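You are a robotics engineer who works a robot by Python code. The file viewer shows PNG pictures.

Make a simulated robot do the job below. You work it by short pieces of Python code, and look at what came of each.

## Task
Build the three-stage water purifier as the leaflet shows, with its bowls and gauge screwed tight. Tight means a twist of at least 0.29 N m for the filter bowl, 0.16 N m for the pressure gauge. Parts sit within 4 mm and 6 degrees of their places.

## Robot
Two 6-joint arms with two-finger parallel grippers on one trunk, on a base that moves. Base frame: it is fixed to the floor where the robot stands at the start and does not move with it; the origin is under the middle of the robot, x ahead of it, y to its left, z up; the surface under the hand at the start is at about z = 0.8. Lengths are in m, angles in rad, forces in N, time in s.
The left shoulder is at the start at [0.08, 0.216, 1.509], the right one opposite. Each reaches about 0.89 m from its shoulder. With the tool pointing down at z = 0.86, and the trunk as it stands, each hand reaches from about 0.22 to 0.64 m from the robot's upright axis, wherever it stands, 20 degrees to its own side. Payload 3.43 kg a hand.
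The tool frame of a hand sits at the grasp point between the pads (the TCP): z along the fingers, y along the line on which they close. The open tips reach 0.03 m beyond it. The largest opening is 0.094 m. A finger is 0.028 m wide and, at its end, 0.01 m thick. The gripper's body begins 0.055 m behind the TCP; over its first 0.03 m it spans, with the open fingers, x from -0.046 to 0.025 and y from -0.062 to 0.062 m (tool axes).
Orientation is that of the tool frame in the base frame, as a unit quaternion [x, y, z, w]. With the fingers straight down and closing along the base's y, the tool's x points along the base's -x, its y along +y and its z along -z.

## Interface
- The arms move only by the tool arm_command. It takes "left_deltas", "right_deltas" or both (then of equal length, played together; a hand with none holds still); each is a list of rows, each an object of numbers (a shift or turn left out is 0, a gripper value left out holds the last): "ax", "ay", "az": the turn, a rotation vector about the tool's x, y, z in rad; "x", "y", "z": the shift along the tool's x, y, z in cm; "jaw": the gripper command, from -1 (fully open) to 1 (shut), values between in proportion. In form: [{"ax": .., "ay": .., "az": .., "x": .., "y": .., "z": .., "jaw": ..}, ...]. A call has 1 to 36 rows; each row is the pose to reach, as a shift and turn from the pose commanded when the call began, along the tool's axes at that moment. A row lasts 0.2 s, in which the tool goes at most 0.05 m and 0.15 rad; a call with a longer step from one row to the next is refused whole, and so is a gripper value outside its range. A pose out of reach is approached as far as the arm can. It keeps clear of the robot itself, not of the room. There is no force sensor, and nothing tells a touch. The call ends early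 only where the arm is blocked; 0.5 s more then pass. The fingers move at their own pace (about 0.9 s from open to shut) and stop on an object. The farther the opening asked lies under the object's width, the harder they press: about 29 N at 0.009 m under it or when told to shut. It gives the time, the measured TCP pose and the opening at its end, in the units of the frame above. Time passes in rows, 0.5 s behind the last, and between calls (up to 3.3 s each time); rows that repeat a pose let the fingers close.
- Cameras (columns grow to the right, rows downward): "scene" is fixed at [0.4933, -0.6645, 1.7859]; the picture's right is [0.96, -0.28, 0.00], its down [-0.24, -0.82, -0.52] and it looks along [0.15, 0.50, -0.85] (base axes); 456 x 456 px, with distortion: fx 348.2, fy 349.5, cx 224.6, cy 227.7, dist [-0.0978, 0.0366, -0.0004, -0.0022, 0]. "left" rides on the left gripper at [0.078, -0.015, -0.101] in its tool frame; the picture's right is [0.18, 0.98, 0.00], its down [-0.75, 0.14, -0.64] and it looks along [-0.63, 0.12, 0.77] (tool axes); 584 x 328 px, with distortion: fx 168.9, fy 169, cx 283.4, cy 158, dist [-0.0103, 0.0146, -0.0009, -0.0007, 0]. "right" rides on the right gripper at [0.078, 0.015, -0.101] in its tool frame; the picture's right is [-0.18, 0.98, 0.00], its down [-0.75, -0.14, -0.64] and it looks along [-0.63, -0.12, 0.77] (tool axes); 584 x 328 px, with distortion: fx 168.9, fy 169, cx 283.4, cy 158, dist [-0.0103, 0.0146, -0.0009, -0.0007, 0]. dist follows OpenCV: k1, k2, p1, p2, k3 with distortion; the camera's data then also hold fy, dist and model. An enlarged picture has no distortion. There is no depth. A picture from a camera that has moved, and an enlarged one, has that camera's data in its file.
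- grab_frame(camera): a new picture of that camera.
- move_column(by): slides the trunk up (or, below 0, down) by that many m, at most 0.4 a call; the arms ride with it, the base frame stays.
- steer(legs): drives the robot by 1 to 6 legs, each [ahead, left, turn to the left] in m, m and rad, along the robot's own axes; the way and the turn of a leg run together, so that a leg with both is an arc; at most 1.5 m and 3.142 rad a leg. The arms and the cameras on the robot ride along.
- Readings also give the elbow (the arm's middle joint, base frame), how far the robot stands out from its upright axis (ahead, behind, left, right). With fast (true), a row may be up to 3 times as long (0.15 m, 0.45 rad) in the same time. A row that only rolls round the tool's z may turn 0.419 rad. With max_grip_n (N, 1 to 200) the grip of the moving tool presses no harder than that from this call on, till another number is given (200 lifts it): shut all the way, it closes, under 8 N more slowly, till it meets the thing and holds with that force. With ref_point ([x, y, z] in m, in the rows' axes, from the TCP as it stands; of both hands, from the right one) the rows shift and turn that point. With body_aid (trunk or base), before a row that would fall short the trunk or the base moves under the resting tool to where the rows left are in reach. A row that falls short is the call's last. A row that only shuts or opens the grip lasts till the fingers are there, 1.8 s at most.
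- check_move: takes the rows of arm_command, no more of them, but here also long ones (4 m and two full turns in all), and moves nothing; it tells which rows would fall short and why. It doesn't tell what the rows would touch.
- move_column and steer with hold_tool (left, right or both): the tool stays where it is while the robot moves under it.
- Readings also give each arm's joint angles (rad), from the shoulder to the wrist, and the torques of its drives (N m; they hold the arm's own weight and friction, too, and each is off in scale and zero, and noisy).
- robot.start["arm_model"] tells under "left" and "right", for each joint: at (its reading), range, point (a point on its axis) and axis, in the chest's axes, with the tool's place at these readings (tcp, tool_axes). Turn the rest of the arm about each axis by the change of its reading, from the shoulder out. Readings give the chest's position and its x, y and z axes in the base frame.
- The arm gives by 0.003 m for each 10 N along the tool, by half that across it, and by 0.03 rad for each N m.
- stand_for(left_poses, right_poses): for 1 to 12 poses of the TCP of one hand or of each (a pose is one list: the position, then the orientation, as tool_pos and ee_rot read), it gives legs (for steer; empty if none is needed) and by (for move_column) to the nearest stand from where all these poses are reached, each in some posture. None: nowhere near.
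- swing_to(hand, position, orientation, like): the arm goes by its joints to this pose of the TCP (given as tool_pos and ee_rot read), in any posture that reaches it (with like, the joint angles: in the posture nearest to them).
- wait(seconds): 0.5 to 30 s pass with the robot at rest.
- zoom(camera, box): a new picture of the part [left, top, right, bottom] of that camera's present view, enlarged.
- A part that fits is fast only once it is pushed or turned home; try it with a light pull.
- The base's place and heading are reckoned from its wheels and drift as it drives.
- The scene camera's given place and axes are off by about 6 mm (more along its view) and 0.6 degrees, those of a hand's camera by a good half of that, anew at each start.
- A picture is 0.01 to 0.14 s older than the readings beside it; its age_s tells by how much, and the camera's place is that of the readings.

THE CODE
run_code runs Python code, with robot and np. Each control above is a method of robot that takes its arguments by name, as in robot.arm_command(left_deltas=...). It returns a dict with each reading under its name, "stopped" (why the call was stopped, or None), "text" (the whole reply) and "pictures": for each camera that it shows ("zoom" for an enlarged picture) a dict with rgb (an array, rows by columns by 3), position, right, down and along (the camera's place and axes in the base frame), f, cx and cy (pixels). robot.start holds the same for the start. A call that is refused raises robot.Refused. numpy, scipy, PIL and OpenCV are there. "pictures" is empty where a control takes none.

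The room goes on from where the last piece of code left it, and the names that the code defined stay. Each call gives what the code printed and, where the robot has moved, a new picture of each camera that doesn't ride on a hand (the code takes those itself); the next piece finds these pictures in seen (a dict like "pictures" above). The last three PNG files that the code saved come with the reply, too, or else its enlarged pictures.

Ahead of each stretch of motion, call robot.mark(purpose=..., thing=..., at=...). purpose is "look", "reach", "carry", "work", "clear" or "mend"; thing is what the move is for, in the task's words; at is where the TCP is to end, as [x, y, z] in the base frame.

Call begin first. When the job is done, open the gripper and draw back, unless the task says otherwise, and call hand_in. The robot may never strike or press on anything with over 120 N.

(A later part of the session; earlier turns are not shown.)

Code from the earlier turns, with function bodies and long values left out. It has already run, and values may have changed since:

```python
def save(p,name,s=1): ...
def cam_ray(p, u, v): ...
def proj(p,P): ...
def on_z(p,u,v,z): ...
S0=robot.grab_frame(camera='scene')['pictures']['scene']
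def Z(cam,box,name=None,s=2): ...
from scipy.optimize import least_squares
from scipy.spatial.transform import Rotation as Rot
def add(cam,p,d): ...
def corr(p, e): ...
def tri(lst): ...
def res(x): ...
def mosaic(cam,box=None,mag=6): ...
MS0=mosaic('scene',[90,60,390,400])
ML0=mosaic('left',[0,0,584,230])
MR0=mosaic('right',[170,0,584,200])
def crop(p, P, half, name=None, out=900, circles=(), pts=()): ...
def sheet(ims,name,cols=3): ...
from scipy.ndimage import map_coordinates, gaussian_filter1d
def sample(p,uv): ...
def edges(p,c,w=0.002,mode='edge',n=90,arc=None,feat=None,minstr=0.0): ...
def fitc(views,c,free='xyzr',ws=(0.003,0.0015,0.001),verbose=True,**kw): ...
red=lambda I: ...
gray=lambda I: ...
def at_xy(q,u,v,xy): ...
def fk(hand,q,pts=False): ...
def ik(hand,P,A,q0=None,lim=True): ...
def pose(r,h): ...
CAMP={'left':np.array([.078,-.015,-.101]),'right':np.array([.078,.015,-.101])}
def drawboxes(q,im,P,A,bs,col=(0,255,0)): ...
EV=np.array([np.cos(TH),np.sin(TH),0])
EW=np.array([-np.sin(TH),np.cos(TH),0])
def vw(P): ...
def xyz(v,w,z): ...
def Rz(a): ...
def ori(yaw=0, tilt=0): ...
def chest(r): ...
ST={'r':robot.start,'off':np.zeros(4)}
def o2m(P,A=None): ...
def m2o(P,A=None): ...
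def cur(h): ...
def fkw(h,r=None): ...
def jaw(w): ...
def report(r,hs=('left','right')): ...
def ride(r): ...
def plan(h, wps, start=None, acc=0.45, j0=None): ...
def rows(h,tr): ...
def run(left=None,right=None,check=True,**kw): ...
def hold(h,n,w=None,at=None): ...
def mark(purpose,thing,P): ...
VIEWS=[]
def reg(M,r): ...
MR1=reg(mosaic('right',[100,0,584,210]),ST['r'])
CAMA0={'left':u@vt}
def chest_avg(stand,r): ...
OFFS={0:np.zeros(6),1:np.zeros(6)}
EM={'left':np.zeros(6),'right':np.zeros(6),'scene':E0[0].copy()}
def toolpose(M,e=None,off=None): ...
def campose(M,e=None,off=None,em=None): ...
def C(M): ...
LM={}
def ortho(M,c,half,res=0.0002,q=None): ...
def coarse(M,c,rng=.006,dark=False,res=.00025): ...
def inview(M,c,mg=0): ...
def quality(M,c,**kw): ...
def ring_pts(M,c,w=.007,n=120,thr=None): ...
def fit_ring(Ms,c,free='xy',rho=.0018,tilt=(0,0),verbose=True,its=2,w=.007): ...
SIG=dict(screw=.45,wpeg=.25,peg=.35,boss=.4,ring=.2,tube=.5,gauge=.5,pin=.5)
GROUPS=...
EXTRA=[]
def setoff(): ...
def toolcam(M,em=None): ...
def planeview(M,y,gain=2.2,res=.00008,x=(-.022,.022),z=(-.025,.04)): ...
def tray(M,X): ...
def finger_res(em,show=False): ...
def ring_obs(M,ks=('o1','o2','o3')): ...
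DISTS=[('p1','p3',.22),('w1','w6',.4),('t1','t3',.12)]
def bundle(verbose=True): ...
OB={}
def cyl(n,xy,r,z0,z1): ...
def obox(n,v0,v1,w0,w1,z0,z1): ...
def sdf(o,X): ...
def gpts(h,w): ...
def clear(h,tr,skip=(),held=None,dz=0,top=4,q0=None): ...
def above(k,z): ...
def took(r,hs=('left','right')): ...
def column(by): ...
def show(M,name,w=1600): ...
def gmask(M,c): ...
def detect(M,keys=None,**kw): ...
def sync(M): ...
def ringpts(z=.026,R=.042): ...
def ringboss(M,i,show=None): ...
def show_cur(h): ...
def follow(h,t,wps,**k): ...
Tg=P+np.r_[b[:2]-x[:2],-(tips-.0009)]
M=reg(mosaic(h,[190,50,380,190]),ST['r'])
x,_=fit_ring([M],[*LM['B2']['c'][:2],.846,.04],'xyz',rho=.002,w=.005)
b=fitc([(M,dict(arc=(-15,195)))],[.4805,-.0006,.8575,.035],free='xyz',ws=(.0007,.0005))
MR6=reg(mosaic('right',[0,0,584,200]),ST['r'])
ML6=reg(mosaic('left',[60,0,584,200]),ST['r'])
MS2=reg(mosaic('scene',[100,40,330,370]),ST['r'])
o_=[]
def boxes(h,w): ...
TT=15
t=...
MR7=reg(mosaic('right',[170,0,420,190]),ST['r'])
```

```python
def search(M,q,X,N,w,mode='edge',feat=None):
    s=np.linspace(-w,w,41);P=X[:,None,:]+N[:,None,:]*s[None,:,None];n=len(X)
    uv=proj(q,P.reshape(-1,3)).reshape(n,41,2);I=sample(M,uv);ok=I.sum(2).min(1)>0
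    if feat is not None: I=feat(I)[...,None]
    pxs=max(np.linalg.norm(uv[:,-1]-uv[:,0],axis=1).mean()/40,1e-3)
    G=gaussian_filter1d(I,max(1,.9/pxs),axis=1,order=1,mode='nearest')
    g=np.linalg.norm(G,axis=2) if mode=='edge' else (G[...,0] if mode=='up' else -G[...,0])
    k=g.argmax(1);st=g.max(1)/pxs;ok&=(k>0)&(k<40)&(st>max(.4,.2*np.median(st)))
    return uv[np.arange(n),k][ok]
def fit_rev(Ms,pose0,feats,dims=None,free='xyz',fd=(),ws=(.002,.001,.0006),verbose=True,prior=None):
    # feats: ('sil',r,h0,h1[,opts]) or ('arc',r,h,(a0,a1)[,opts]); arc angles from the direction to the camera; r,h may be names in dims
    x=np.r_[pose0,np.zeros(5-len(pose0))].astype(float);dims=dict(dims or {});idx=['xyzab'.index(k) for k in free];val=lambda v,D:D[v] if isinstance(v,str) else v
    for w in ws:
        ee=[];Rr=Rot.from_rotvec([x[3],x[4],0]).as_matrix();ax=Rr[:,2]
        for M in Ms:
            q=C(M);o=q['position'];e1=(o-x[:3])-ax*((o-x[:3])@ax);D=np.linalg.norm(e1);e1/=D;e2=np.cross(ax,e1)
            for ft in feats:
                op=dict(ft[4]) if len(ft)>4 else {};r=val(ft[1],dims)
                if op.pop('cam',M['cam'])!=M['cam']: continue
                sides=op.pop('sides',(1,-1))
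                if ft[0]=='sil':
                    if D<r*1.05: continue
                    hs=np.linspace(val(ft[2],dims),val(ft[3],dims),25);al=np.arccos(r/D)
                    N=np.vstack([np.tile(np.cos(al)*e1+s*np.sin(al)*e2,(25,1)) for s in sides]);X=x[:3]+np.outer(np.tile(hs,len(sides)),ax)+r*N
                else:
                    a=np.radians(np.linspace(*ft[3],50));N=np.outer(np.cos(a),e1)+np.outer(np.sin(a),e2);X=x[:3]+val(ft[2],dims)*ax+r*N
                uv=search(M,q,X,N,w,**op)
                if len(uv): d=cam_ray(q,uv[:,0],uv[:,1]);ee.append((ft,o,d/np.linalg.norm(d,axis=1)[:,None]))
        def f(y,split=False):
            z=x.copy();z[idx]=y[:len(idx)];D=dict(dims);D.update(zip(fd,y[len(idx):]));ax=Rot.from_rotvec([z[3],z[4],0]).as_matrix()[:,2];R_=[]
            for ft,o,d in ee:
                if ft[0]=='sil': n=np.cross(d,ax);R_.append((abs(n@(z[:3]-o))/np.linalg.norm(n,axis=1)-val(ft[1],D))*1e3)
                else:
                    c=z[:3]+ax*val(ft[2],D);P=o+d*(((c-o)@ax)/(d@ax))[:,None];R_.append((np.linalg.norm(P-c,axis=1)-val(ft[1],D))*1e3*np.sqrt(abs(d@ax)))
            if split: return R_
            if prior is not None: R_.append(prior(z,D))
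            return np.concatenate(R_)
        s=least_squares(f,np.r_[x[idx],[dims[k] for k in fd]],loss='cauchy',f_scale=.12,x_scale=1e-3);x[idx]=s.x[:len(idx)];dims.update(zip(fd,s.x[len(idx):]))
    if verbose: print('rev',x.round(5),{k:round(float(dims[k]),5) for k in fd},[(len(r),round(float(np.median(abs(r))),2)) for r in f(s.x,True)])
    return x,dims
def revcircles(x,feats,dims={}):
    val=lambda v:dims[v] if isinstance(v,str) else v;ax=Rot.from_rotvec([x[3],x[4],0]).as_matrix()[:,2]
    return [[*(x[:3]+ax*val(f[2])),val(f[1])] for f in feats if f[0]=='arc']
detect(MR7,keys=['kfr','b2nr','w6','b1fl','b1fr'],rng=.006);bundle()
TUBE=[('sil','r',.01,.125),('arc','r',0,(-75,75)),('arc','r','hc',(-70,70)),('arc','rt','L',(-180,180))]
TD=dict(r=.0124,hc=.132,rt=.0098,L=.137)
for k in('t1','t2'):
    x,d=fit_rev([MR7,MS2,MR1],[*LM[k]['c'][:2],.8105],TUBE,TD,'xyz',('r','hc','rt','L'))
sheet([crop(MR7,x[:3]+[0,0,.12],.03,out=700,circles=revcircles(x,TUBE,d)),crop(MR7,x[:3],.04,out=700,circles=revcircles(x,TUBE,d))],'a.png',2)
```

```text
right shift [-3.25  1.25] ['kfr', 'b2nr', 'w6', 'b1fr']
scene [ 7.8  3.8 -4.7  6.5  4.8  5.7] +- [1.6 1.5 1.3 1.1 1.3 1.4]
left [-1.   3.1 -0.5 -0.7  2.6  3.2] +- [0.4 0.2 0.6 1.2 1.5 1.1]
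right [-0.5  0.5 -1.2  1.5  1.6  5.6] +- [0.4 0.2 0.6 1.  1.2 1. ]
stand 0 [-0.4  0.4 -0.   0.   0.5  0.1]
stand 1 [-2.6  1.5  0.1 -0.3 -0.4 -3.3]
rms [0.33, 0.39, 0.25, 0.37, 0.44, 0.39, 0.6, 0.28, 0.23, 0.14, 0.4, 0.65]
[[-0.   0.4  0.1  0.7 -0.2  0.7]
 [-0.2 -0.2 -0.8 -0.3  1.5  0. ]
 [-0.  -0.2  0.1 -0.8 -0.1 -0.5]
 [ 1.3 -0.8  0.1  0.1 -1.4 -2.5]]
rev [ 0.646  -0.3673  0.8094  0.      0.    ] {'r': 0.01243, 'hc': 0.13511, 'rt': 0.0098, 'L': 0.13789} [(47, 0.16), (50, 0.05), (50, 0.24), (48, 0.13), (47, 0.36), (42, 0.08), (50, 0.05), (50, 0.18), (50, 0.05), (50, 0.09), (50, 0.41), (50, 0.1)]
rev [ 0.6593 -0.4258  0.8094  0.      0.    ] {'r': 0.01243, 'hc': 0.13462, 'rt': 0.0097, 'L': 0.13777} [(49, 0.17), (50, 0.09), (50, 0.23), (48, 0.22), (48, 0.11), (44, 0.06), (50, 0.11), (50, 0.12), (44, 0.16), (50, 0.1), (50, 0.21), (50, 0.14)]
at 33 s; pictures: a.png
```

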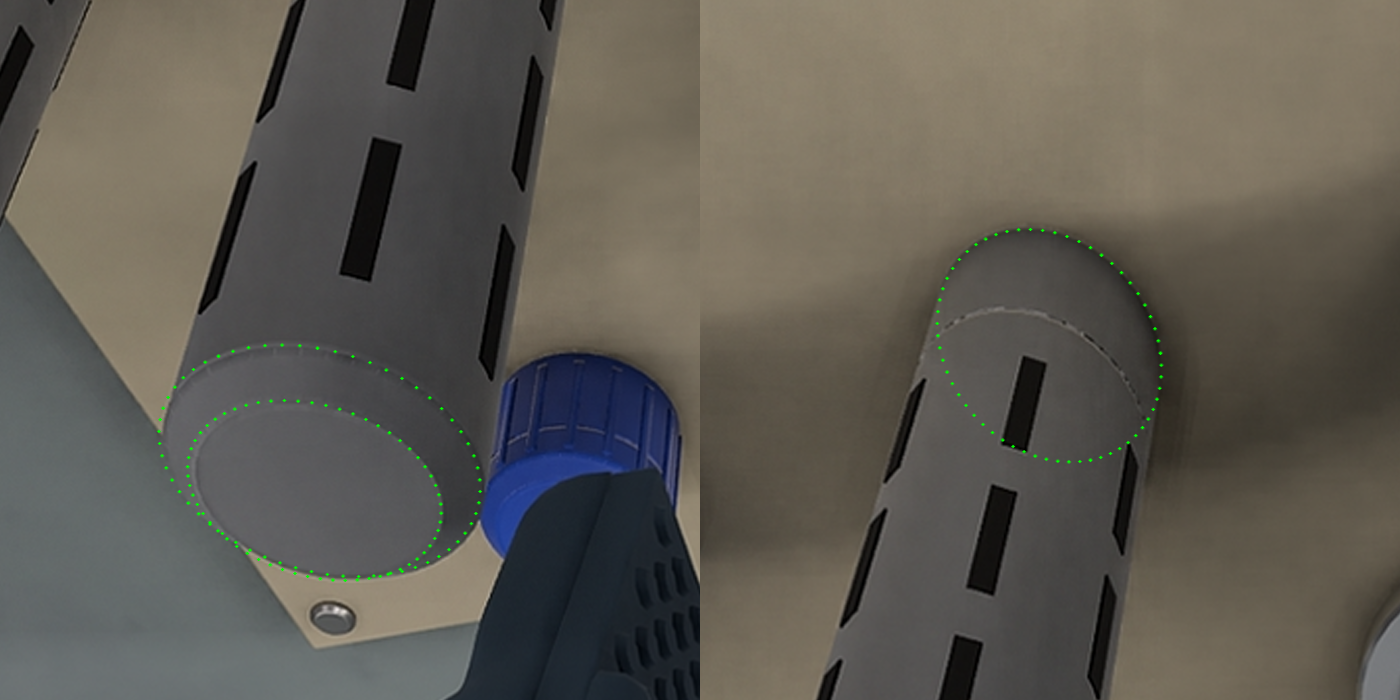

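```python
VSIG=np.array([.001]*3+[.0025]*3)
def bundle(verbose=True):
    Vs=[M for M in VIEWS if M.get('obs')];Hs=[M for M in Vs if M['cam']!='scene'];ks=list(LM);sts=sorted(OFFS)
    x0=np.r_[EM['scene'],EM['left'],EM['right'],np.concatenate([OFFS[s] for s in sts]),np.concatenate([M.get('e',np.zeros(6)) for M in Hs]),np.concatenate([LM[k]['c'][:3] for k in ks])]
    n1=18+6*len(sts);n2=n1+6*len(Hs);P00=x0[n2:].copy()
    for M in Vs:
        M['ki']=[ks.index(k) for k in M['obs']];uv=np.array(list(M['obs'].values()));M['nrm']=np.c_[(uv[:,0]-M['cx'])/M['f'],(uv[:,1]-M['cy'])/M['f'],np.ones(len(uv))];M['sg']=np.array([SIG[LM[k]['kind']] for k in M['obs']])*1e-3*(1 if M['cam']=='scene' else .6)
    def f(x,split=False):
        em=dict(scene=x[:6],left=x[6:12],right=x[12:18]);off=dict(zip(sts,x[18:n1].reshape(-1,6)));es=x[n1:n2].reshape(-1,6);P=x[n2:].reshape(-1,3);r=[];i=0
        for M in Vs:
            if M['cam']=='scene': o,A=campose(M,em=em['scene'])
            else: o,A=campose(M,es[i],off[M['stand']],em[M['cam']]);i+=1
            X=(P[M['ki']]-o)@A;d=(X-M['nrm']*X[:,2:])[:,:2]/M['sg'][:,None]
            r.append((np.sign(d)*np.sqrt(2*(np.sqrt(1+d*d)-1))).ravel())
        if split: return r
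        r+=[x[:6]/[.004,.004,.006,.007,.007,.007],x[6:18]/np.tile([.002]*3+[.004]*3,2),(es/VSIG).ravel(),(x[n2:]-P00)/.02]
        for s in sts: r.append(off[s]/([.001,.001,.001,.001,.001,.001] if s==0 else [.008,.008,.001,.001,.001,.015]))
        for g in GROUPS: zz=np.array([P[ks.index(k),2] for k in g]);r.append((zz-zz.mean())/.0001)
        for i in'123': r.append((P[ks.index('p'+i),:2]-P[ks.index('B'+i),:2])/.0001)
        r.append([(np.linalg.norm(P[ks.index(a)]-P[ks.index(b)])-d)/.0003 for a,b,d in DISTS])
        for fn in EXTRA: r.append(fn(em))
        return np.concatenate(r)
    s=least_squares(f,x0,x_scale=1e-3,max_nfev=12,ftol=1e-5);x=s.x
    EM.update(scene=x[:6],left=x[6:12],right=x[12:18]);OFFS.update(zip(sts,x[18:n1].reshape(-1,6)))
    for M,e in zip(Hs,x[n1:n2].reshape(-1,6)): M['e']=e
    for k,p in zip(ks,x[n2:].reshape(-1,3)): LM[k]['c'][:3]=p
    sd=np.sqrt(np.diag(np.linalg.inv(s.jac.T@s.jac)))
    if verbose:
        for i,k in enumerate(('scene','left','right')): print(k,(EM[k]*1e3).round(1),'+-',(sd[6*i:6*i+6]*1e3).round(1))
        for s_ in sts: print('stand',s_,(OFFS[s_]*1e3).round(1))
        print('rms',[round(float(np.sqrt(np.mean(r**2))),2) for r in f(x,True)]);print((x[n1:n2].reshape(-1,6)[-4:]*1e3).round(1))
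    setoff()
bundle()
TD=dict(r=.01245,hc=.135,rt=.0097,L=.138)
def tubepts(A,top=.005):
    a=np.linspace(0,6.28,12);return np.array([[.0125*np.cos(t),.0125*np.sin(t),z] for t in a for z in np.linspace(top-.138,top,10)])@A
def tube_pick(M,k,p):
    h='right';x,_=fit_rev([M],[*LM[k]['c'][:2],.8097],TUBE,TD,'xyz',ws=(.003,.0015,.0007));Pt,At=toolpose(M);Pc,A=cur(h)
    G_=Pc+(x[:3]+[0,0,.133]-Pt);print('shift',(G_-Pc)*1e3)
    t=plan(h,[dict(P=above(G_,Pc[2]-.015),v=.1,b=.01),dict(P=G_,v=.1)]);t+=hold(h,1,at=t[-1])+hold(h,1,w=0,at=t[-1])
    pv=vw(LM[p]['c']);zc=1.022
    t2=follow(h,t,[dict(P=G_+[0,0,.03],v=.08,b=.005),dict(P=above(G_,zc),b=.035),dict(P=xyz(.54,pv[1]-.09,zc),b=.06),dict(P=above(p,zc),b=.008),dict(P=above(p,1.012),v=.05)])
    OB.pop(k,None);clear(h,t);clear(h,t2,held=tubepts(A),skip=['board1','table'])
    mark('reach','centre tube',G_);r=run(right=t,max_grip_n=200)
    if not(r and .019<r['right_gripper_width']<.028): return None
    LM[k]['gone']=True;mark('carry','centre tube',t2[-1][0]);r=run(right=t2)
    return reg(mosaic('right',[200,0,370,190]),ST['r'])
MT=tube_pick(MR7,'t1','p1');show(MT,'a.png',900)
```

```text
scene [ 7.4  3.6 -5.1  6.4  5.2  5.4] +- [1.8 1.6 1.5 1.2 1.5 1.8]
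left [-1.   3.1 -0.4 -0.8  1.7  3.2] +- [0.5 0.3 0.8 1.6 1.8 1.4]
right [-0.4  0.4 -1.3  1.6  1.3  4.9] +- [0.5 0.3 0.8 1.4 1.6 1.3]
stand 0 [-0.3  0.4 -0.1  0.1  0.4  0.1]
stand 1 [-2.4  1.6  0.1 -0.1 -0.2 -3.6]
rms [0.33, 0.39, 0.23, 0.33, 0.41, 0.39, 0.4, 0.13, 0.16, 0.05, 0.4, 0.4]
[[ 0.1  0.6 -0.1  0.8 -0.4  1. ]
 [-0.3 -0.2 -1.1 -0.3  1.2 -0. ]
 [-0.1 -0.3  0.  -0.6  0.2 -0.6]
 [ 1.6 -1.1  0.1  1.3 -0.9 -2.7]]
rev [ 0.6461 -0.3672  0.8094  0.      0.    ] {} [(48, 0.14), (50, 0.07), (50, 0.1), (47, 0.13)]
shift [ -0.8895   3.1957 -47.776 ]
right 6 rows; ik err 0.0000 q4min 1.56 q6max 1.55 q7 -0.48 -0.47 ['t2:12mm finger@3', 'tap:21mm box@4', 'stem:26mm finger@1', 't3:72mm finger@3']
right 21 rows; ik err 0.0000 q4min 1.59 q6max 1.70 q7 -0.48 0.84 ['peg1:8mm held@20', 'tap:23mm box@0', 'boss1:25mm held@20', 'stem:27mm finger@0']
t 35.5 stopped None chest [0.0939, -0.091, 1.5087]
right vw [ 0.547  -0.5005  0.9422] read-cmd [ 0.7 -1.2  0.3] [-3.  5.  2.] fk-cmd [ 0.9 -3.1  1.4] [-3.  6.  1.] w 0.024 
   q [0.482, 0.094, 0.0, 1.562, 0.117, -1.429, -0.485] tq [-1.06, 9.84, 0.37, 8.85, 0.2, 0.2, -0.04]
t 40.1 stopped None chest [0.0939, -0.0909, 1.5087]
right vw [0.4681 0.0018 1.012 ] read-cmd [-0.6 -2.1 -0.3] [3. 6. 1.] fk-cmd [ 0.7 -2.8  0.7] [ 3.  4. -1.] w 0.024 
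   q [-0.876, 0.182, 0.0, 1.667, -0.197, -1.677, 0.841] tq [-0.66, 11.07, 0.42, 8.95, -0.09, 0.19, -0.09]
at 40 s; pictures: scene, a.png
```

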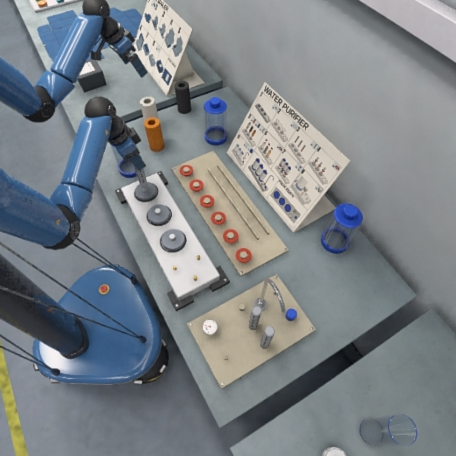

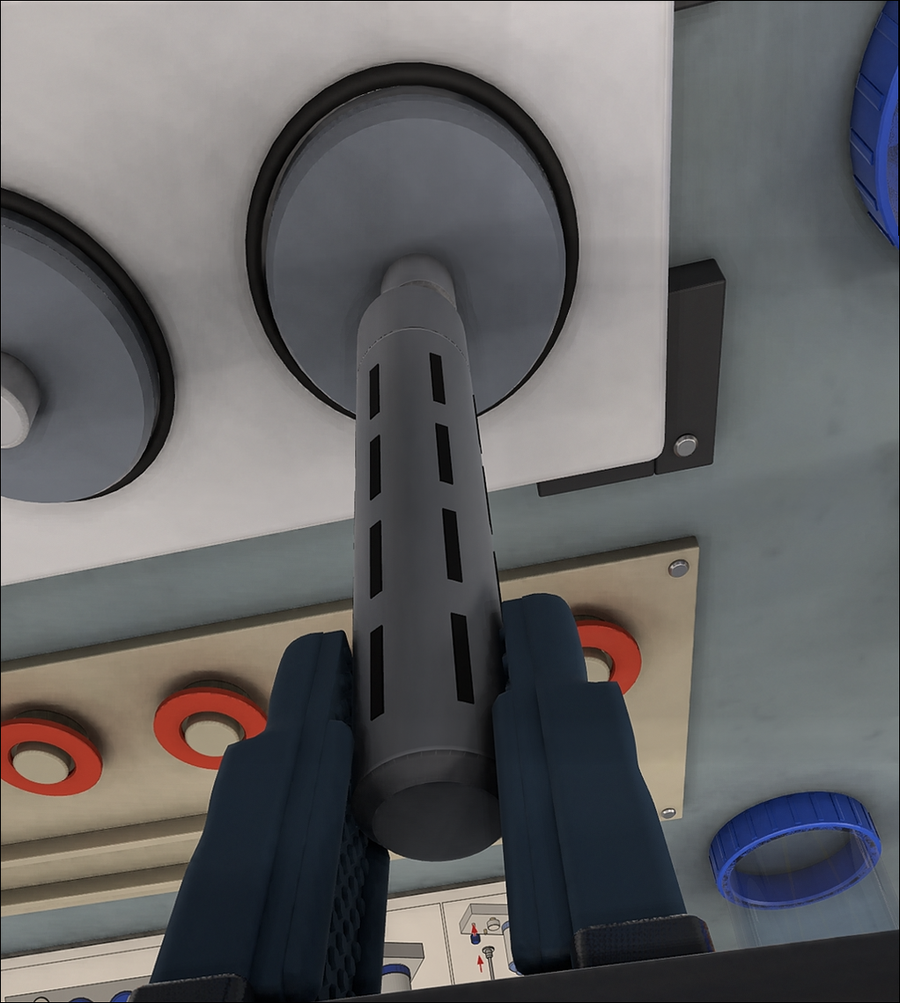

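```python
BOSS=[('arc',.035,0,(-150,150)),('arc',.009,0,(-70,70))]
def scene_at(P,half=24):
    uv=proj(corr(S0,EM['scene']),P)[0];M=mosaic('scene',[int(uv[0]-half),int(uv[1]-half),int(uv[0]+half),int(uv[1]+half)]);M['r']=ST['r'];return M
def tube_hover(M,i):
    Pt,At=toolpose(M)
    x,_=fit_rev([M],Pt-[0,0,.133],[('sil','r',.003,.095)]+TUBE[1:],TD,'xyzab',ws=(.003,.0015,.0007,.0005))
    b,_=fit_rev([M],np.r_[LM['B'+i]['c'][:2],.8549],BOSS[:1],{},'xy',ws=(.004,));
    sc,res,m=coarse(M,np.r_[LM['B'+i]['c'][:2],.8549,.009],.005)
    best=None
    for dz in(-.002,0,.002):
        for r0 in(0,):
            b0=np.r_[LM['B'+i]['c'][:2],.8549+dz]
            pb,_=fit_rev([M],b0,[('arc',.009,0,(-80,80)),('sil',.009,.001,.005)],{},'xy',ws=(.003,.0015,.0007),verbose=False)
            bb,_=fit_rev([M],pb[:3],BOSS,{},'xyz',ws=(.0008,.0006,.0004),verbose=False);ql=quality(M,np.r_[bb[:3],.035],w=.0005)
            if best is None or ql>best[0]: best=(ql,bb)
    b=best[1];print('boss',b[:3],'q',best[0],'vs map',(b[:3]-np.r_[LM['B'+i]['c'][:2],.8549])*1e3,'\nboss-foot mm',(b[:3]-x[:3])*1e3,'tilt',x[3:]*1e3)
    Ms=scene_at(x[:3]+[0,0,.01]);d=np.r_[LM['B'+i]['c'][:2],.8549]-b[:3]
    xs,_=fit_rev([Ms],np.r_[x[:3]+d,x[3:]],[('sil','r',.003,.06),TUBE[1]],TD,'xy',ws=(.002,.001));print('scene: foot vs hand estimate mm',(xs[:3]-x[:3]-d)*1e3)
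    sheet([crop(M,b[:3],.045,out=700,circles=revcircles(x,TUBE[1:2],TD)+revcircles(b,BOSS)),crop(Ms,x[:3],.045,out=700,circles=revcircles(np.r_[x[:3]+d,x[3:]],TUBE[1:2],TD)+revcircles(np.r_[b[:3]+d,0,0],BOSS))],'a.png',2)
    return x,b
x,b=tube_hover(MT,'1')
```

```text
rev [ 0.4563  0.1056  0.8794  0.0023 -0.0022] {} [(46, 0.13), (50, 0.06), (41, 0.01), (41, 0.11)]
rev [0.456  0.1066 0.8549 0.     0.    ] {} [(49, 2.22)]
boss [0.4554 0.1077 0.857 ] q 0.7444444444444445 vs map [-0.361   0.7348  2.0797] 
boss-foot mm [ -0.9128   2.1301 -22.3782] tilt [ 2.2996 -2.19  ]
rev [ 0.4561  0.1065  0.8773  0.0023 -0.0022] {} [(46, 0.1), (49, 0.1)]
scene: foot vs hand estimate mm [-0.6112  1.6823  0.    ]
at 40 s; pictures: a.png
```

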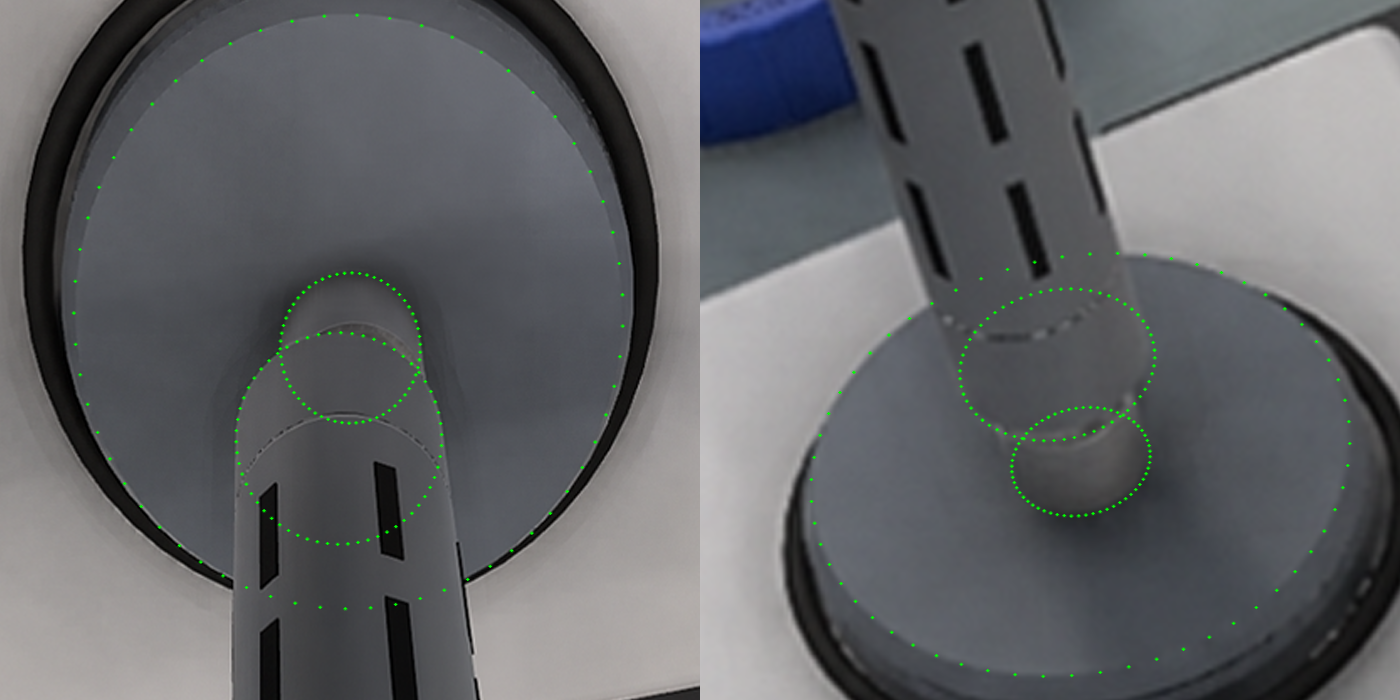

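```python
h='right';P,A=cur(h);d=.0001*EV+.00225*EW
t=plan(h,[dict(P=P+d+[0,0,-.003],v=.03,b=.002),dict(P=P+d+[0,0,-.0245],v=.03)]);t+=hold(h,1,at=t[-1])
mark('carry','centre tube',t[-1][0]);r=run(right=t)
M=reg(mosaic('right',[200,0,370,190]),ST['r'])
def tube_seated(M,i,b0):
    Pt,At=toolpose(M)
    x,_=fit_rev([M],Pt-[0,0,.133],[('sil','r',.003,.095)]+TUBE[1:],TD,'xyzab',ws=(.003,.0015,.0007,.0005))
    b,_=fit_rev([M],b0[:3],BOSS[:1],{},'xyz',ws=(.001,.0008,.0006,.0004));print('boss-foot',(b[:3]-x[:3])*1e3,'foot below tcp',Pt[2]-x[2])
    Ms=scene_at(x[:3]+[0,0,.01])
    sheet([crop(M,b[:3],.045,out=700,circles=revcircles(x,TUBE[1:2],TD)+revcircles(b,BOSS[:1])),crop(Ms,x[:3],.045,out=700)],'a.png',2)
tube_seated(M,'1',b)
```

```text
t 41.6 stopped None chest [0.0933, -0.0898, 1.5083]
right vw [0.4682 0.004  0.9875] read-cmd [ 0.3 -1.3  1.2] [ 2.  6. -1.] fk-cmd [ 0.3 -0.5  1.2] [ 2.  6. -0.] w 0.024 
   q [-0.88, 0.182, 0.0, 1.592, -0.195, -1.606, 0.859] tq [-1.52, 10.89, 0.33, 7.92, -0.14, 0.19, 0.02]
rev [0.4547 0.1086 0.8556 0.0009 0.004 ] {} [(49, 0.07), (50, 0.08), (43, 0.02), (44, 0.17)]
rev [0.4548 0.1086 0.8567 0.     0.    ] {} [(46, 0.08)]
boss-foot [ 0.1508 -0.0212  1.0461] foot below tcp 0.1329681497963926
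at 42 s; pictures: scene, a.png
```

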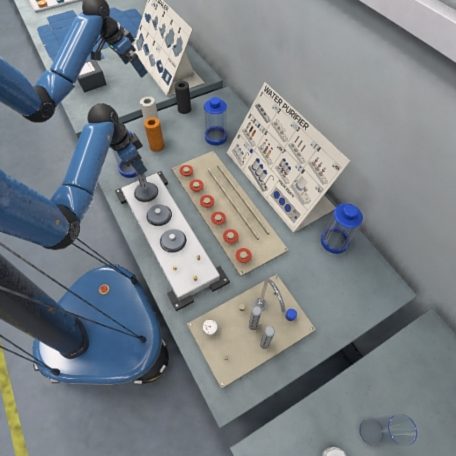

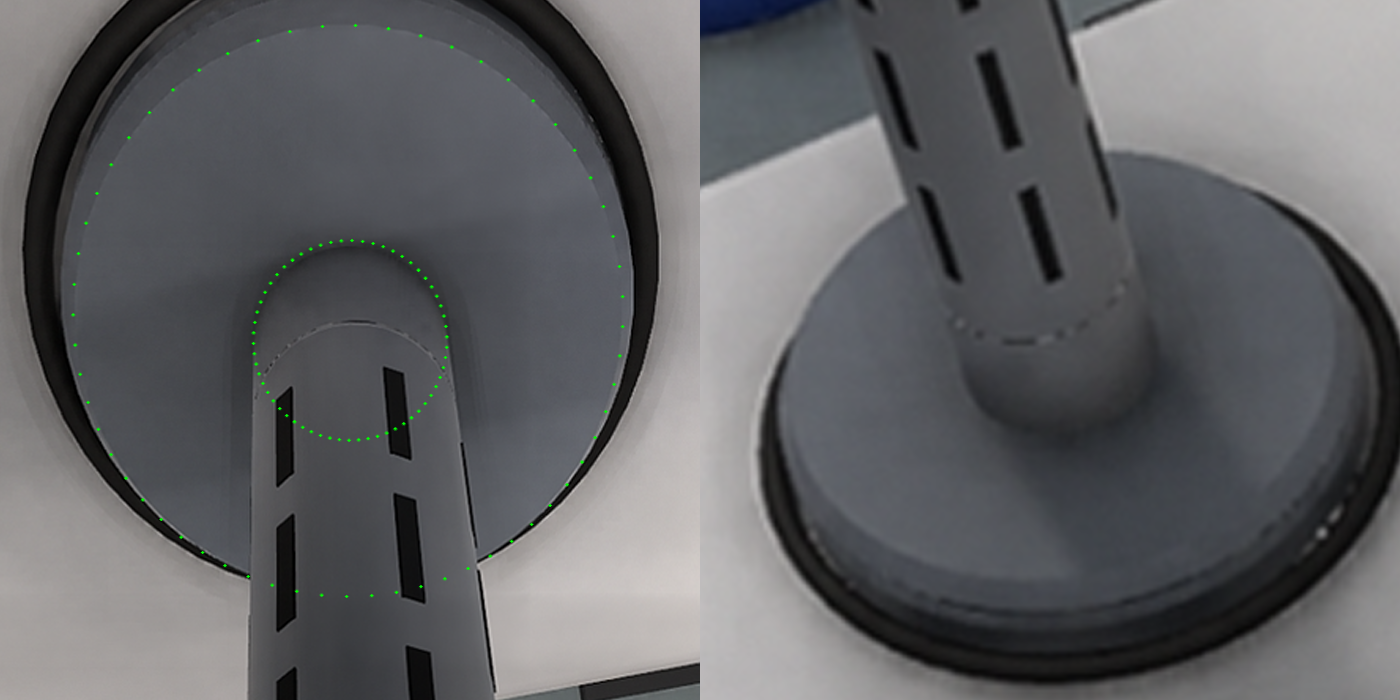

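```python
P,A=cur(h);Pseat=P.copy();mark('work','centre tube',P+[0,0,.0035])
r=run(right=[(P+[0,0,.002],A,1),(P+[0,0,.0035],A,1)])
M=reg(mosaic('right',[200,0,370,190]),ST['r']);tube_seated(M,'1',b)
```

```text
t 42.3 stopped None chest [0.0941, -0.0896, 1.5093]
right vw [0.4682 0.004  0.991 ] read-cmd [ 1.8 -0.4 -3.4] [ 2.  6. -1.] fk-cmd [ 0.8 -1.8 -1.2] [ 1.  7. -0.] w 0.024 
   q [-0.878, 0.18, 0.0, 1.597, -0.194, -1.609, 0.857] tq [-0.23, 14.49, 0.3, 11.19, -0.6, 0.32, -0.14]
rev [0.4554 0.1076 0.8563 0.0012 0.0019] {} [(50, 0.11), (50, 0.22), (42, 0.02), (47, 0.12)]
rev [0.4551 0.1075 0.8572 0.     0.    ] {} [(48, 0.09)]
boss-foot [-0.3433 -0.0273  0.938 ] foot below tcp 0.13309192201924858
at 42 s; pictures: scene, a.png
```

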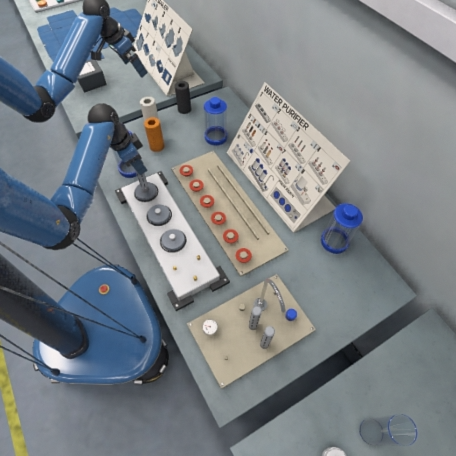

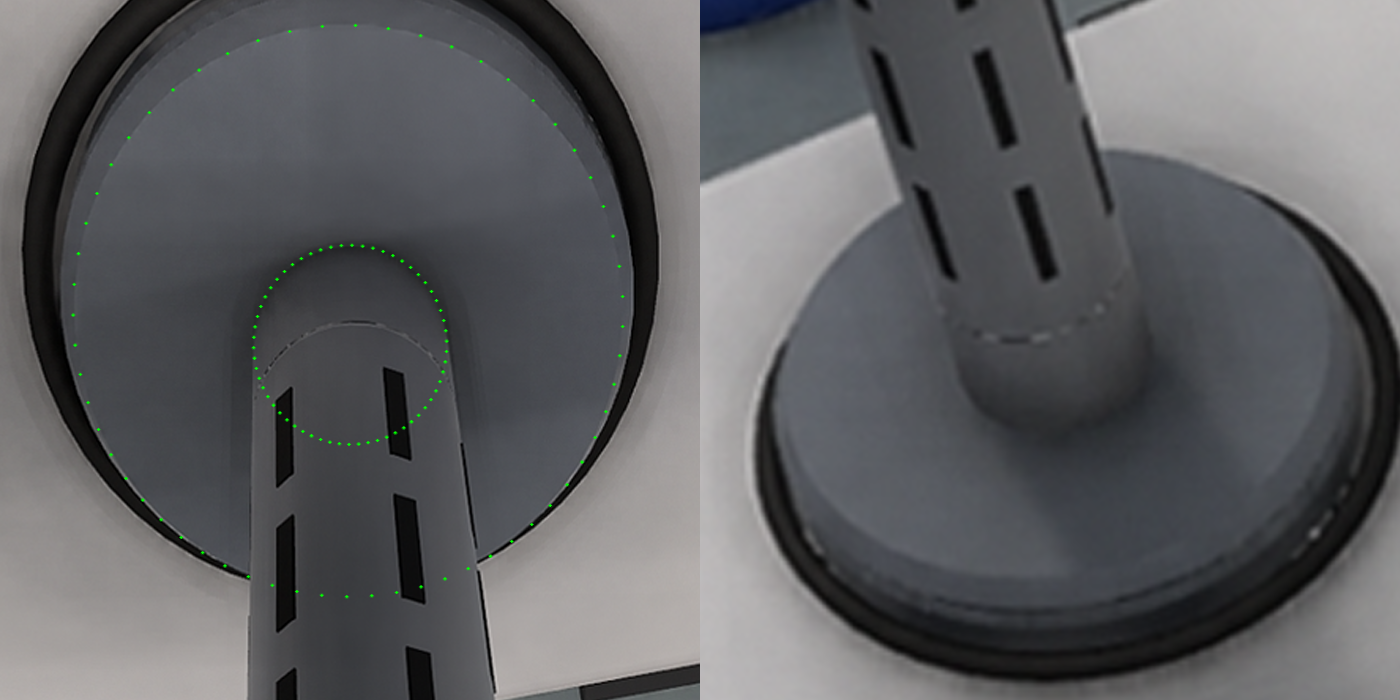

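```python
def tube_next(prev,k,p,corr_):
    h='right';P,A=cur(h);pv=vw(P);cyl('tube'+prev[1],LM[prev]['c'],.0125,.85,.993);OB.pop('peg'+prev[1],None)
    G_=xyz(.547,-.5005,.9422)+np.r_[(LM[k]['c']-LM['t1']['c'])[:2],0];gv=vw(G_)
    t=hold(h,1,w=.042)
    t+=follow(h,t,[dict(P=xyz(pv[0]+.045,pv[1],1.012),b=.02),dict(P=xyz(.54,pv[1]-.07,1.012),b=.04),dict(P=xyz(gv[0],gv[1]+.05,.995),b=.03),dict(P=above(G_,.992),b=.012),dict(P=G_,v=.1)]);t+=hold(h,1,at=t[-1])+hold(h,1,w=0,at=t[-1])
    clear(h,t[:-1]);pv=vw(LM[p]['c']);zc=1.022;H=above(p,1.012)+corr_
    t2=follow(h,t,[dict(P=G_+[0,0,.03],v=.08,b=.005),dict(P=above(G_,zc),b=.035),dict(P=xyz(.50,pv[1]-.09,zc),b=.06),dict(P=above(H,zc),b=.008),dict(P=H,v=.05)])
    OB.pop(k,None);clear(h,t2,held=tubepts(A),skip=['board1','table'])
    mark('reach','centre tube',G_);r=run(right=t)
    if not(r and .019<r['right_gripper_width']<.028): return None
    LM[k]['gone']=True;mark('carry','centre tube',H);r=run(right=t2)
    return reg(mosaic('right',[200,0,370,190]),ST['r'])
MT=tube_next('p1','t2','p2',.0015*EW)
x,b=tube_hover(MT,'2')
```

```text
right 24 rows; ik err 0.0000 q4min 1.45 q6max 1.63 q7 -0.61 0.86 ['t2:6mm finger@20', 'tube1:7mm finger@1', 't3:13mm finger@21', 'tap:21mm box@22']
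right 19 rows; ik err 0.0000 q4min 1.48 q6max 1.71 q7 -0.61 0.64 ['peg2:7mm held@18', 'peg3:21mm held@13', 'tap:24mm box@0', 'boss2:25mm held@18']
t 48.8 stopped None chest [0.093, -0.0895, 1.5078]
right vw [ 0.5468 -0.5604  0.9422] read-cmd [ 1.  -3.3 -1.2] [-0.  3.  0.] fk-cmd [-0.  -3.2  0. ] [-0.  3.  1.] w 0.024 
   q [0.614, 0.183, 0.0, 1.447, 0.15, -1.419, -0.62] tq [-0.91, 12.23, 0.5, 8.68, 0.25, 0.18, -0.04]
t 52.9 stopped None chest [0.093, -0.0895, 1.5078]
right vw [ 0.4679 -0.1067  1.012 ] read-cmd [ 0.3 -2.8 -0.6] [-0.  3.  0.] fk-cmd [-0.7 -1.7 -0.2] [-0.  2. -0.] w 0.024 
   q [-0.674, -0.026, 0.0, 1.918, -0.162, -1.686, 0.641] tq [-0.69, 7.52, 0.41, 8.92, -0.02, 0.26, -0.1]
rev [ 0.4798 -0.0006  0.8798  0.0014  0.0014] {} [(47, 0.13), (49, 0.04), (40, 0.02), (47, 0.1)]
rev [0.4801 0.0002 0.8549 0.     0.    ] {} [(50, 1.49)]
boss [0.4795 0.0001 0.8575] q 0.5222222222222223 vs map [-0.814   0.3812  2.6451] 
boss-foot mm [ -0.365    0.6789 -22.2442] tilt [1.3591 1.4549]
rev [0.4802 0.0005 0.8771 0.0014 0.0014] {} [(38, 0.07), (46, 0.26)]
scene: foot vs hand estimate mm [-0.429   1.4669  0.    ]
at 53 s; pictures: scene, a.png
```

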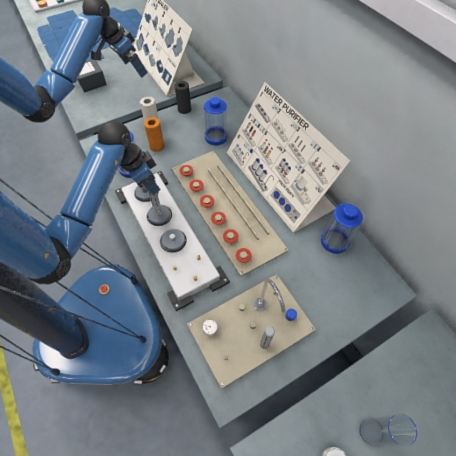

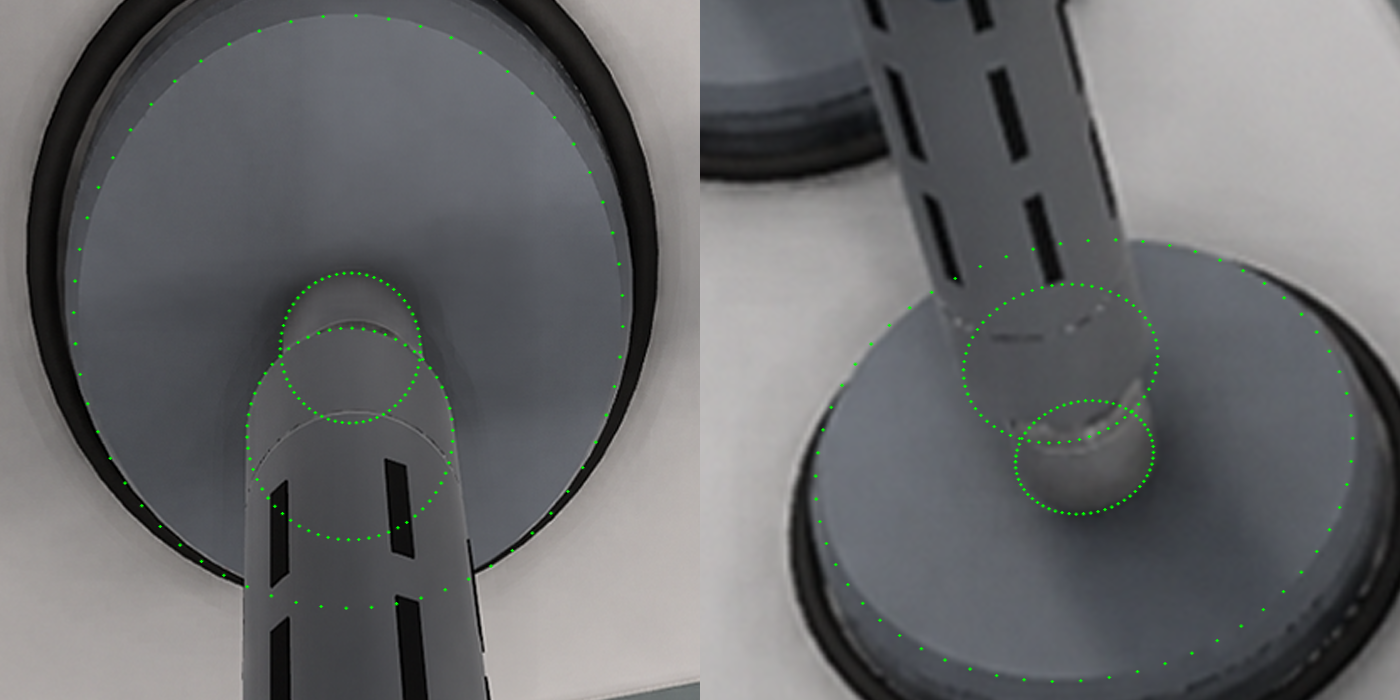

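```python
def tube_insert(x,b,i):
    h='right';P,A=cur(h);d=np.r_[b[:2]-x[:2],0]+.0005*EV;gap=x[2]-b[2]+.001
    t=plan(h,[dict(P=P+d+[0,0,-.003],v=.03,b=.002),dict(P=P+d+[0,0,-gap-.0016],v=.03)]);t+=hold(h,1,at=t[-1])
    mark('carry','centre tube',t[-1][0]);r1=run(right=t);P,A=cur(h)
    mark('work','centre tube',P+[0,0,.004]);r2=run(right=[(P+[0,0,.002],A,1),(P+[0,0,.004],A,1)])
    print('elbow torque push/pull',r1['right_joint torques'][3],r2['right_joint torques'][3])
    M=reg(mosaic('right',[200,0,370,190]),ST['r']);tube_seated(M,i,b)
tube_insert(x,b,'2')
```

```text
t 54.2 stopped None chest [0.0929, -0.0894, 1.5078]
right vw [ 0.4682 -0.106   0.9872] read-cmd [ 0.2 -1.6 -0.8] [-0.  3.  0.] fk-cmd [-0.3 -1.1  0.2] [-1.  3. -0.] w 0.024 
   q [-0.675, -0.033, 0.0, 1.848, -0.161, -1.611, 0.654] tq [-1.49, 7.64, 0.33, 9.03, -0.04, 0.27, 0.0]
t 54.9 stopped None chest [0.0951, -0.0904, 1.5089]
right vw [ 0.4682 -0.106   0.9912] read-cmd [-0.1 -1.8 -4.8] [-0.  3.  0.] fk-cmd [ 0.8 -2.8 -2.4] [-2.  2. -1.] w 0.024 
   q [-0.677, -0.035, 0.0, 1.852, -0.164, -1.613, 0.656] tq [-0.97, 11.65, 0.42, 12.19, -0.16, 0.42, -0.08]
elbow torque push/pull 9.03 12.19
rev [ 0.4794 -0.0001  0.856  -0.0009  0.0031] {} [(50, 0.08), (50, 0.15), (41, 0.02), (47, 0.13)]
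rev [ 0.4795 -0.0001  0.8569  0.      0.    ] {} [(48, 0.08)]
boss-foot [0.1188 0.0281 0.7995] foot below tcp 0.13261566214144005
at 55 s; pictures: scene, a.png
```

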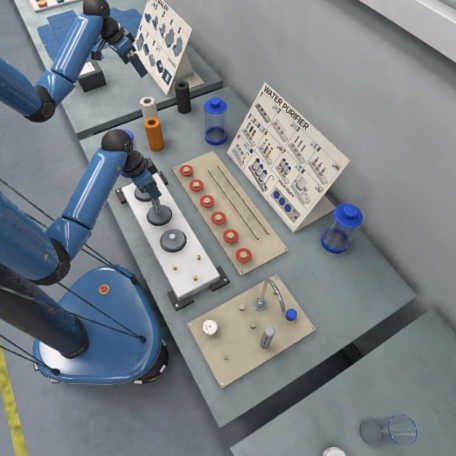

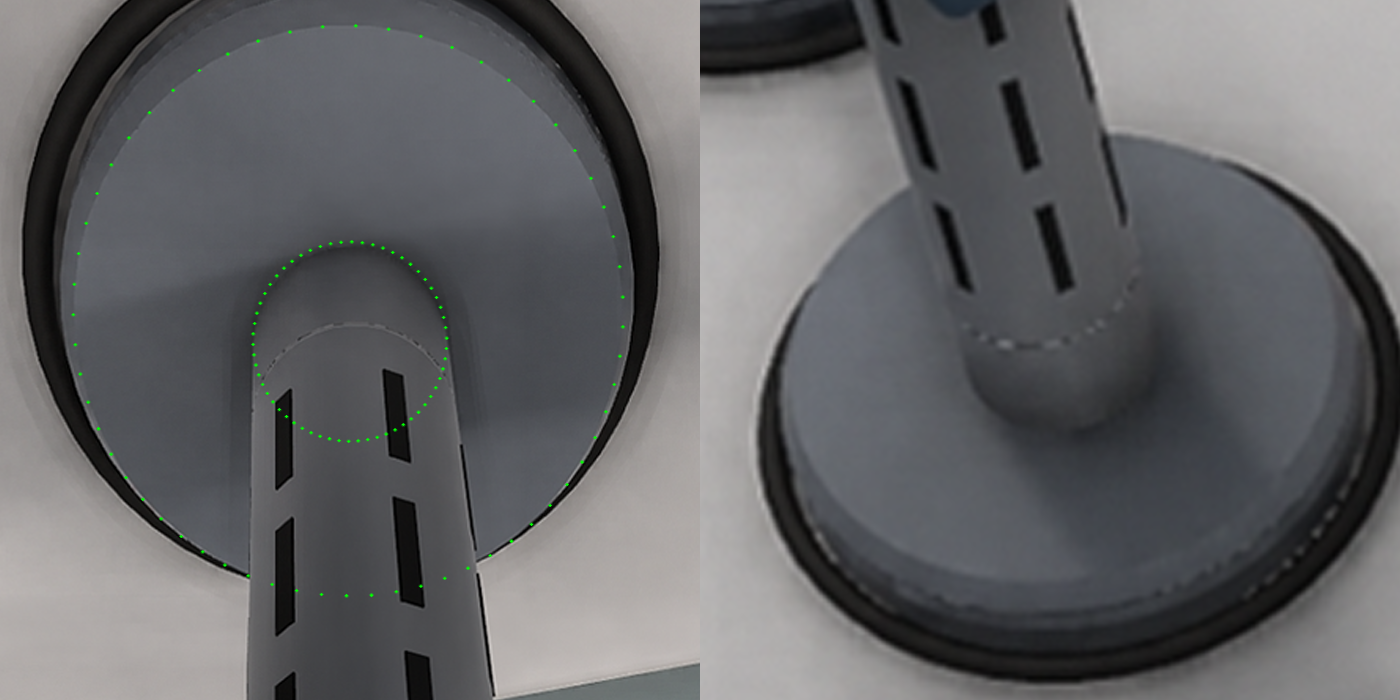

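```python
MT=tube_next('p2','t3','p3',.002*EW)
x,b=tube_hover(MT,'3')
```

```text
right 22 rows; ik err 0.0000 q4min 1.30 q6max 1.65 q7 -0.73 0.66 ['t3:6mm finger@18', 'tube2:7mm finger@0', 'tap:21mm box@20', 'stem:27mm finger@15']
right 18 rows; ik err 0.0000 q4min 1.33 q6max 1.68 q7 -0.72 0.36 ['peg3:7mm held@17', 'tap:24mm box@0', 'boss3:25mm held@17', 'bf:30mm held@12']
t 60.8 stopped None chest [0.0932, -0.0885, 1.5079]
right vw [ 0.5468 -0.6204  0.9422] read-cmd [-0.6 -1.2 -0.2] [-0.  3.  0.] fk-cmd [-0.4  0.6 -0.7] [2. 4. 1.] w 0.024 
   q [0.717, 0.29, 0.0, 1.297, 0.173, -1.395, -0.73] tq [-1.02, 13.65, 0.33, 8.82, 0.27, 0.19, -0.05]
t 64.8 stopped None chest [0.0933, -0.0884, 1.5079]
right vw [ 0.4677 -0.2162  1.012 ] read-cmd [ 1.4 -2.9 -0.4] [-0.  3.  0.] fk-cmd [ 1.3 -1.5 -0.8] [-2.  3. -1.] w 0.024 
   q [-0.365, -0.176, 0.0, 2.066, -0.093, -1.648, 0.349] tq [-0.85, 5.21, 0.38, 8.66, 0.01, 0.3, -0.06]
rev [ 0.5058 -0.1092  0.8793 -0.0068  0.0005] {} [(48, 0.15), (46, 0.09), (41, 0.02), (42, 0.1)]
rev [ 0.5043 -0.1076  0.8549  0.      0.    ] {} [(49, 1.53)]
boss [ 0.5039 -0.1077  0.8567] q 0.6333333333333333 vs map [-0.8164 -0.1832  1.8188] 
boss-foot mm [ -1.8557   1.5129 -22.5553] tilt [-6.771  0.514]
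rev [ 0.5066 -0.1071  0.8775 -0.0068  0.0005] {} [(38, 0.09), (49, 0.09)]
scene: foot vs hand estimate mm [-0.038   1.8771  0.    ]
at 65 s; pictures: scene, a.png
```

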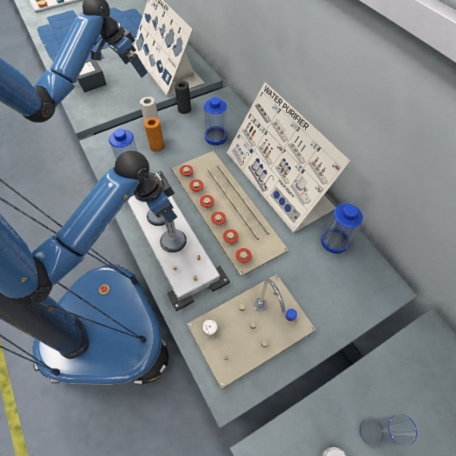

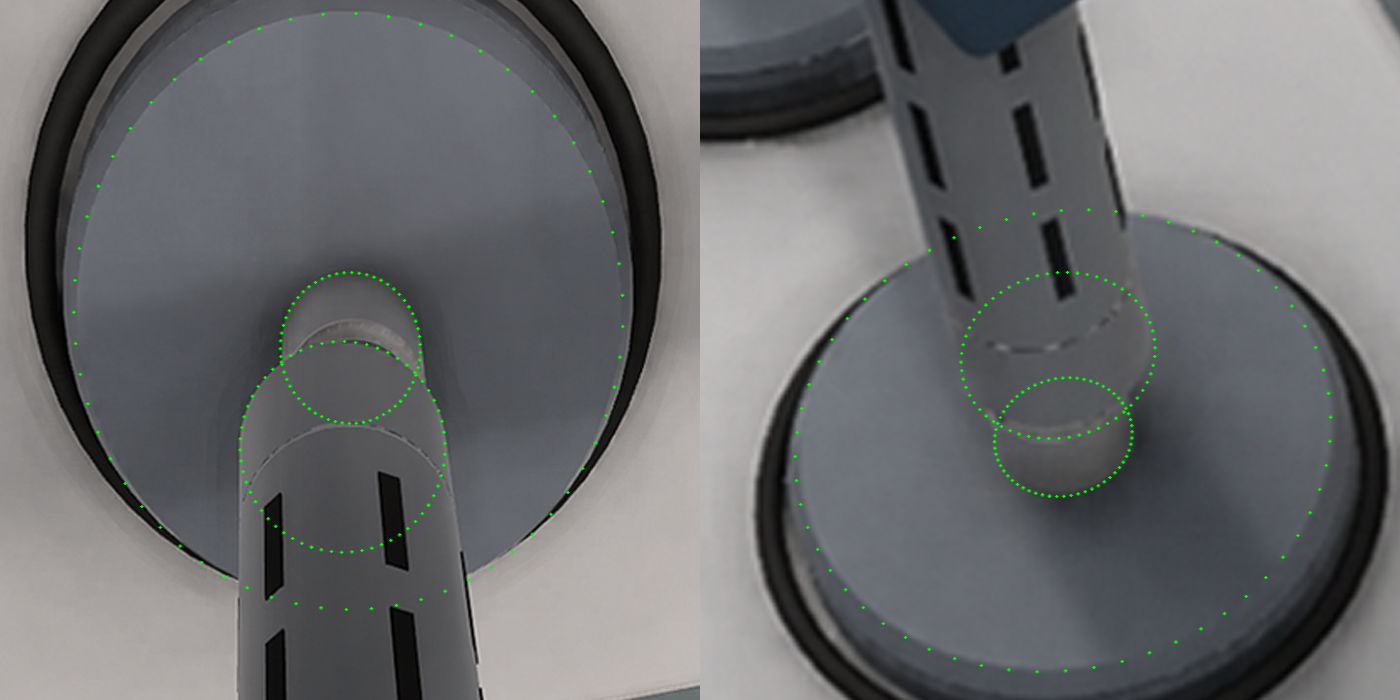

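```python
tube_insert(x,b,'3')
```

```text
t 66.1 stopped None chest [0.0934, -0.0885, 1.5079]
right vw [ 0.4667 -0.2143  0.9868] read-cmd [ 0.8 -2.1  1. ] [2. 4. 1.] fk-cmd [ 1.2 -1.5  1. ] [1. 0. 2.] w 0.024 
   q [-0.372, -0.19, 0.0, 2.004, -0.093, -1.569, 0.361] tq [-1.52, 4.3, 0.45, 8.48, -0.09, -0.01, -0.01]
t 66.9 stopped None chest [0.0943, -0.0909, 1.5073]
right vw [ 0.4667 -0.2143  0.9908] read-cmd [ 0.8 -2.1 -3. ] [-0.  3.  0.] fk-cmd [ 0.7 -3.8 -4.2] [1. 2. 2.] w 0.024 
   q [-0.374, -0.192, 0.0, 2.005, -0.093, -1.569, 0.363] tq [-1.37, 7.54, 0.39, 11.17, 0.12, 0.27, -0.07]
elbow torque push/pull 8.48 11.17
rev [ 0.5028 -0.1068  0.8556 -0.0023  0.0026] {} [(50, 0.07), (50, 0.13), (43, 0.02), (46, 0.09)]
rev [ 0.5031 -0.1068  0.8557  0.      0.    ] {} [(50, 0.04)]
boss-foot [0.321  0.0396 0.0906] foot below tcp 0.13238637349951332
at 67 s; pictures: scene, a.png
```

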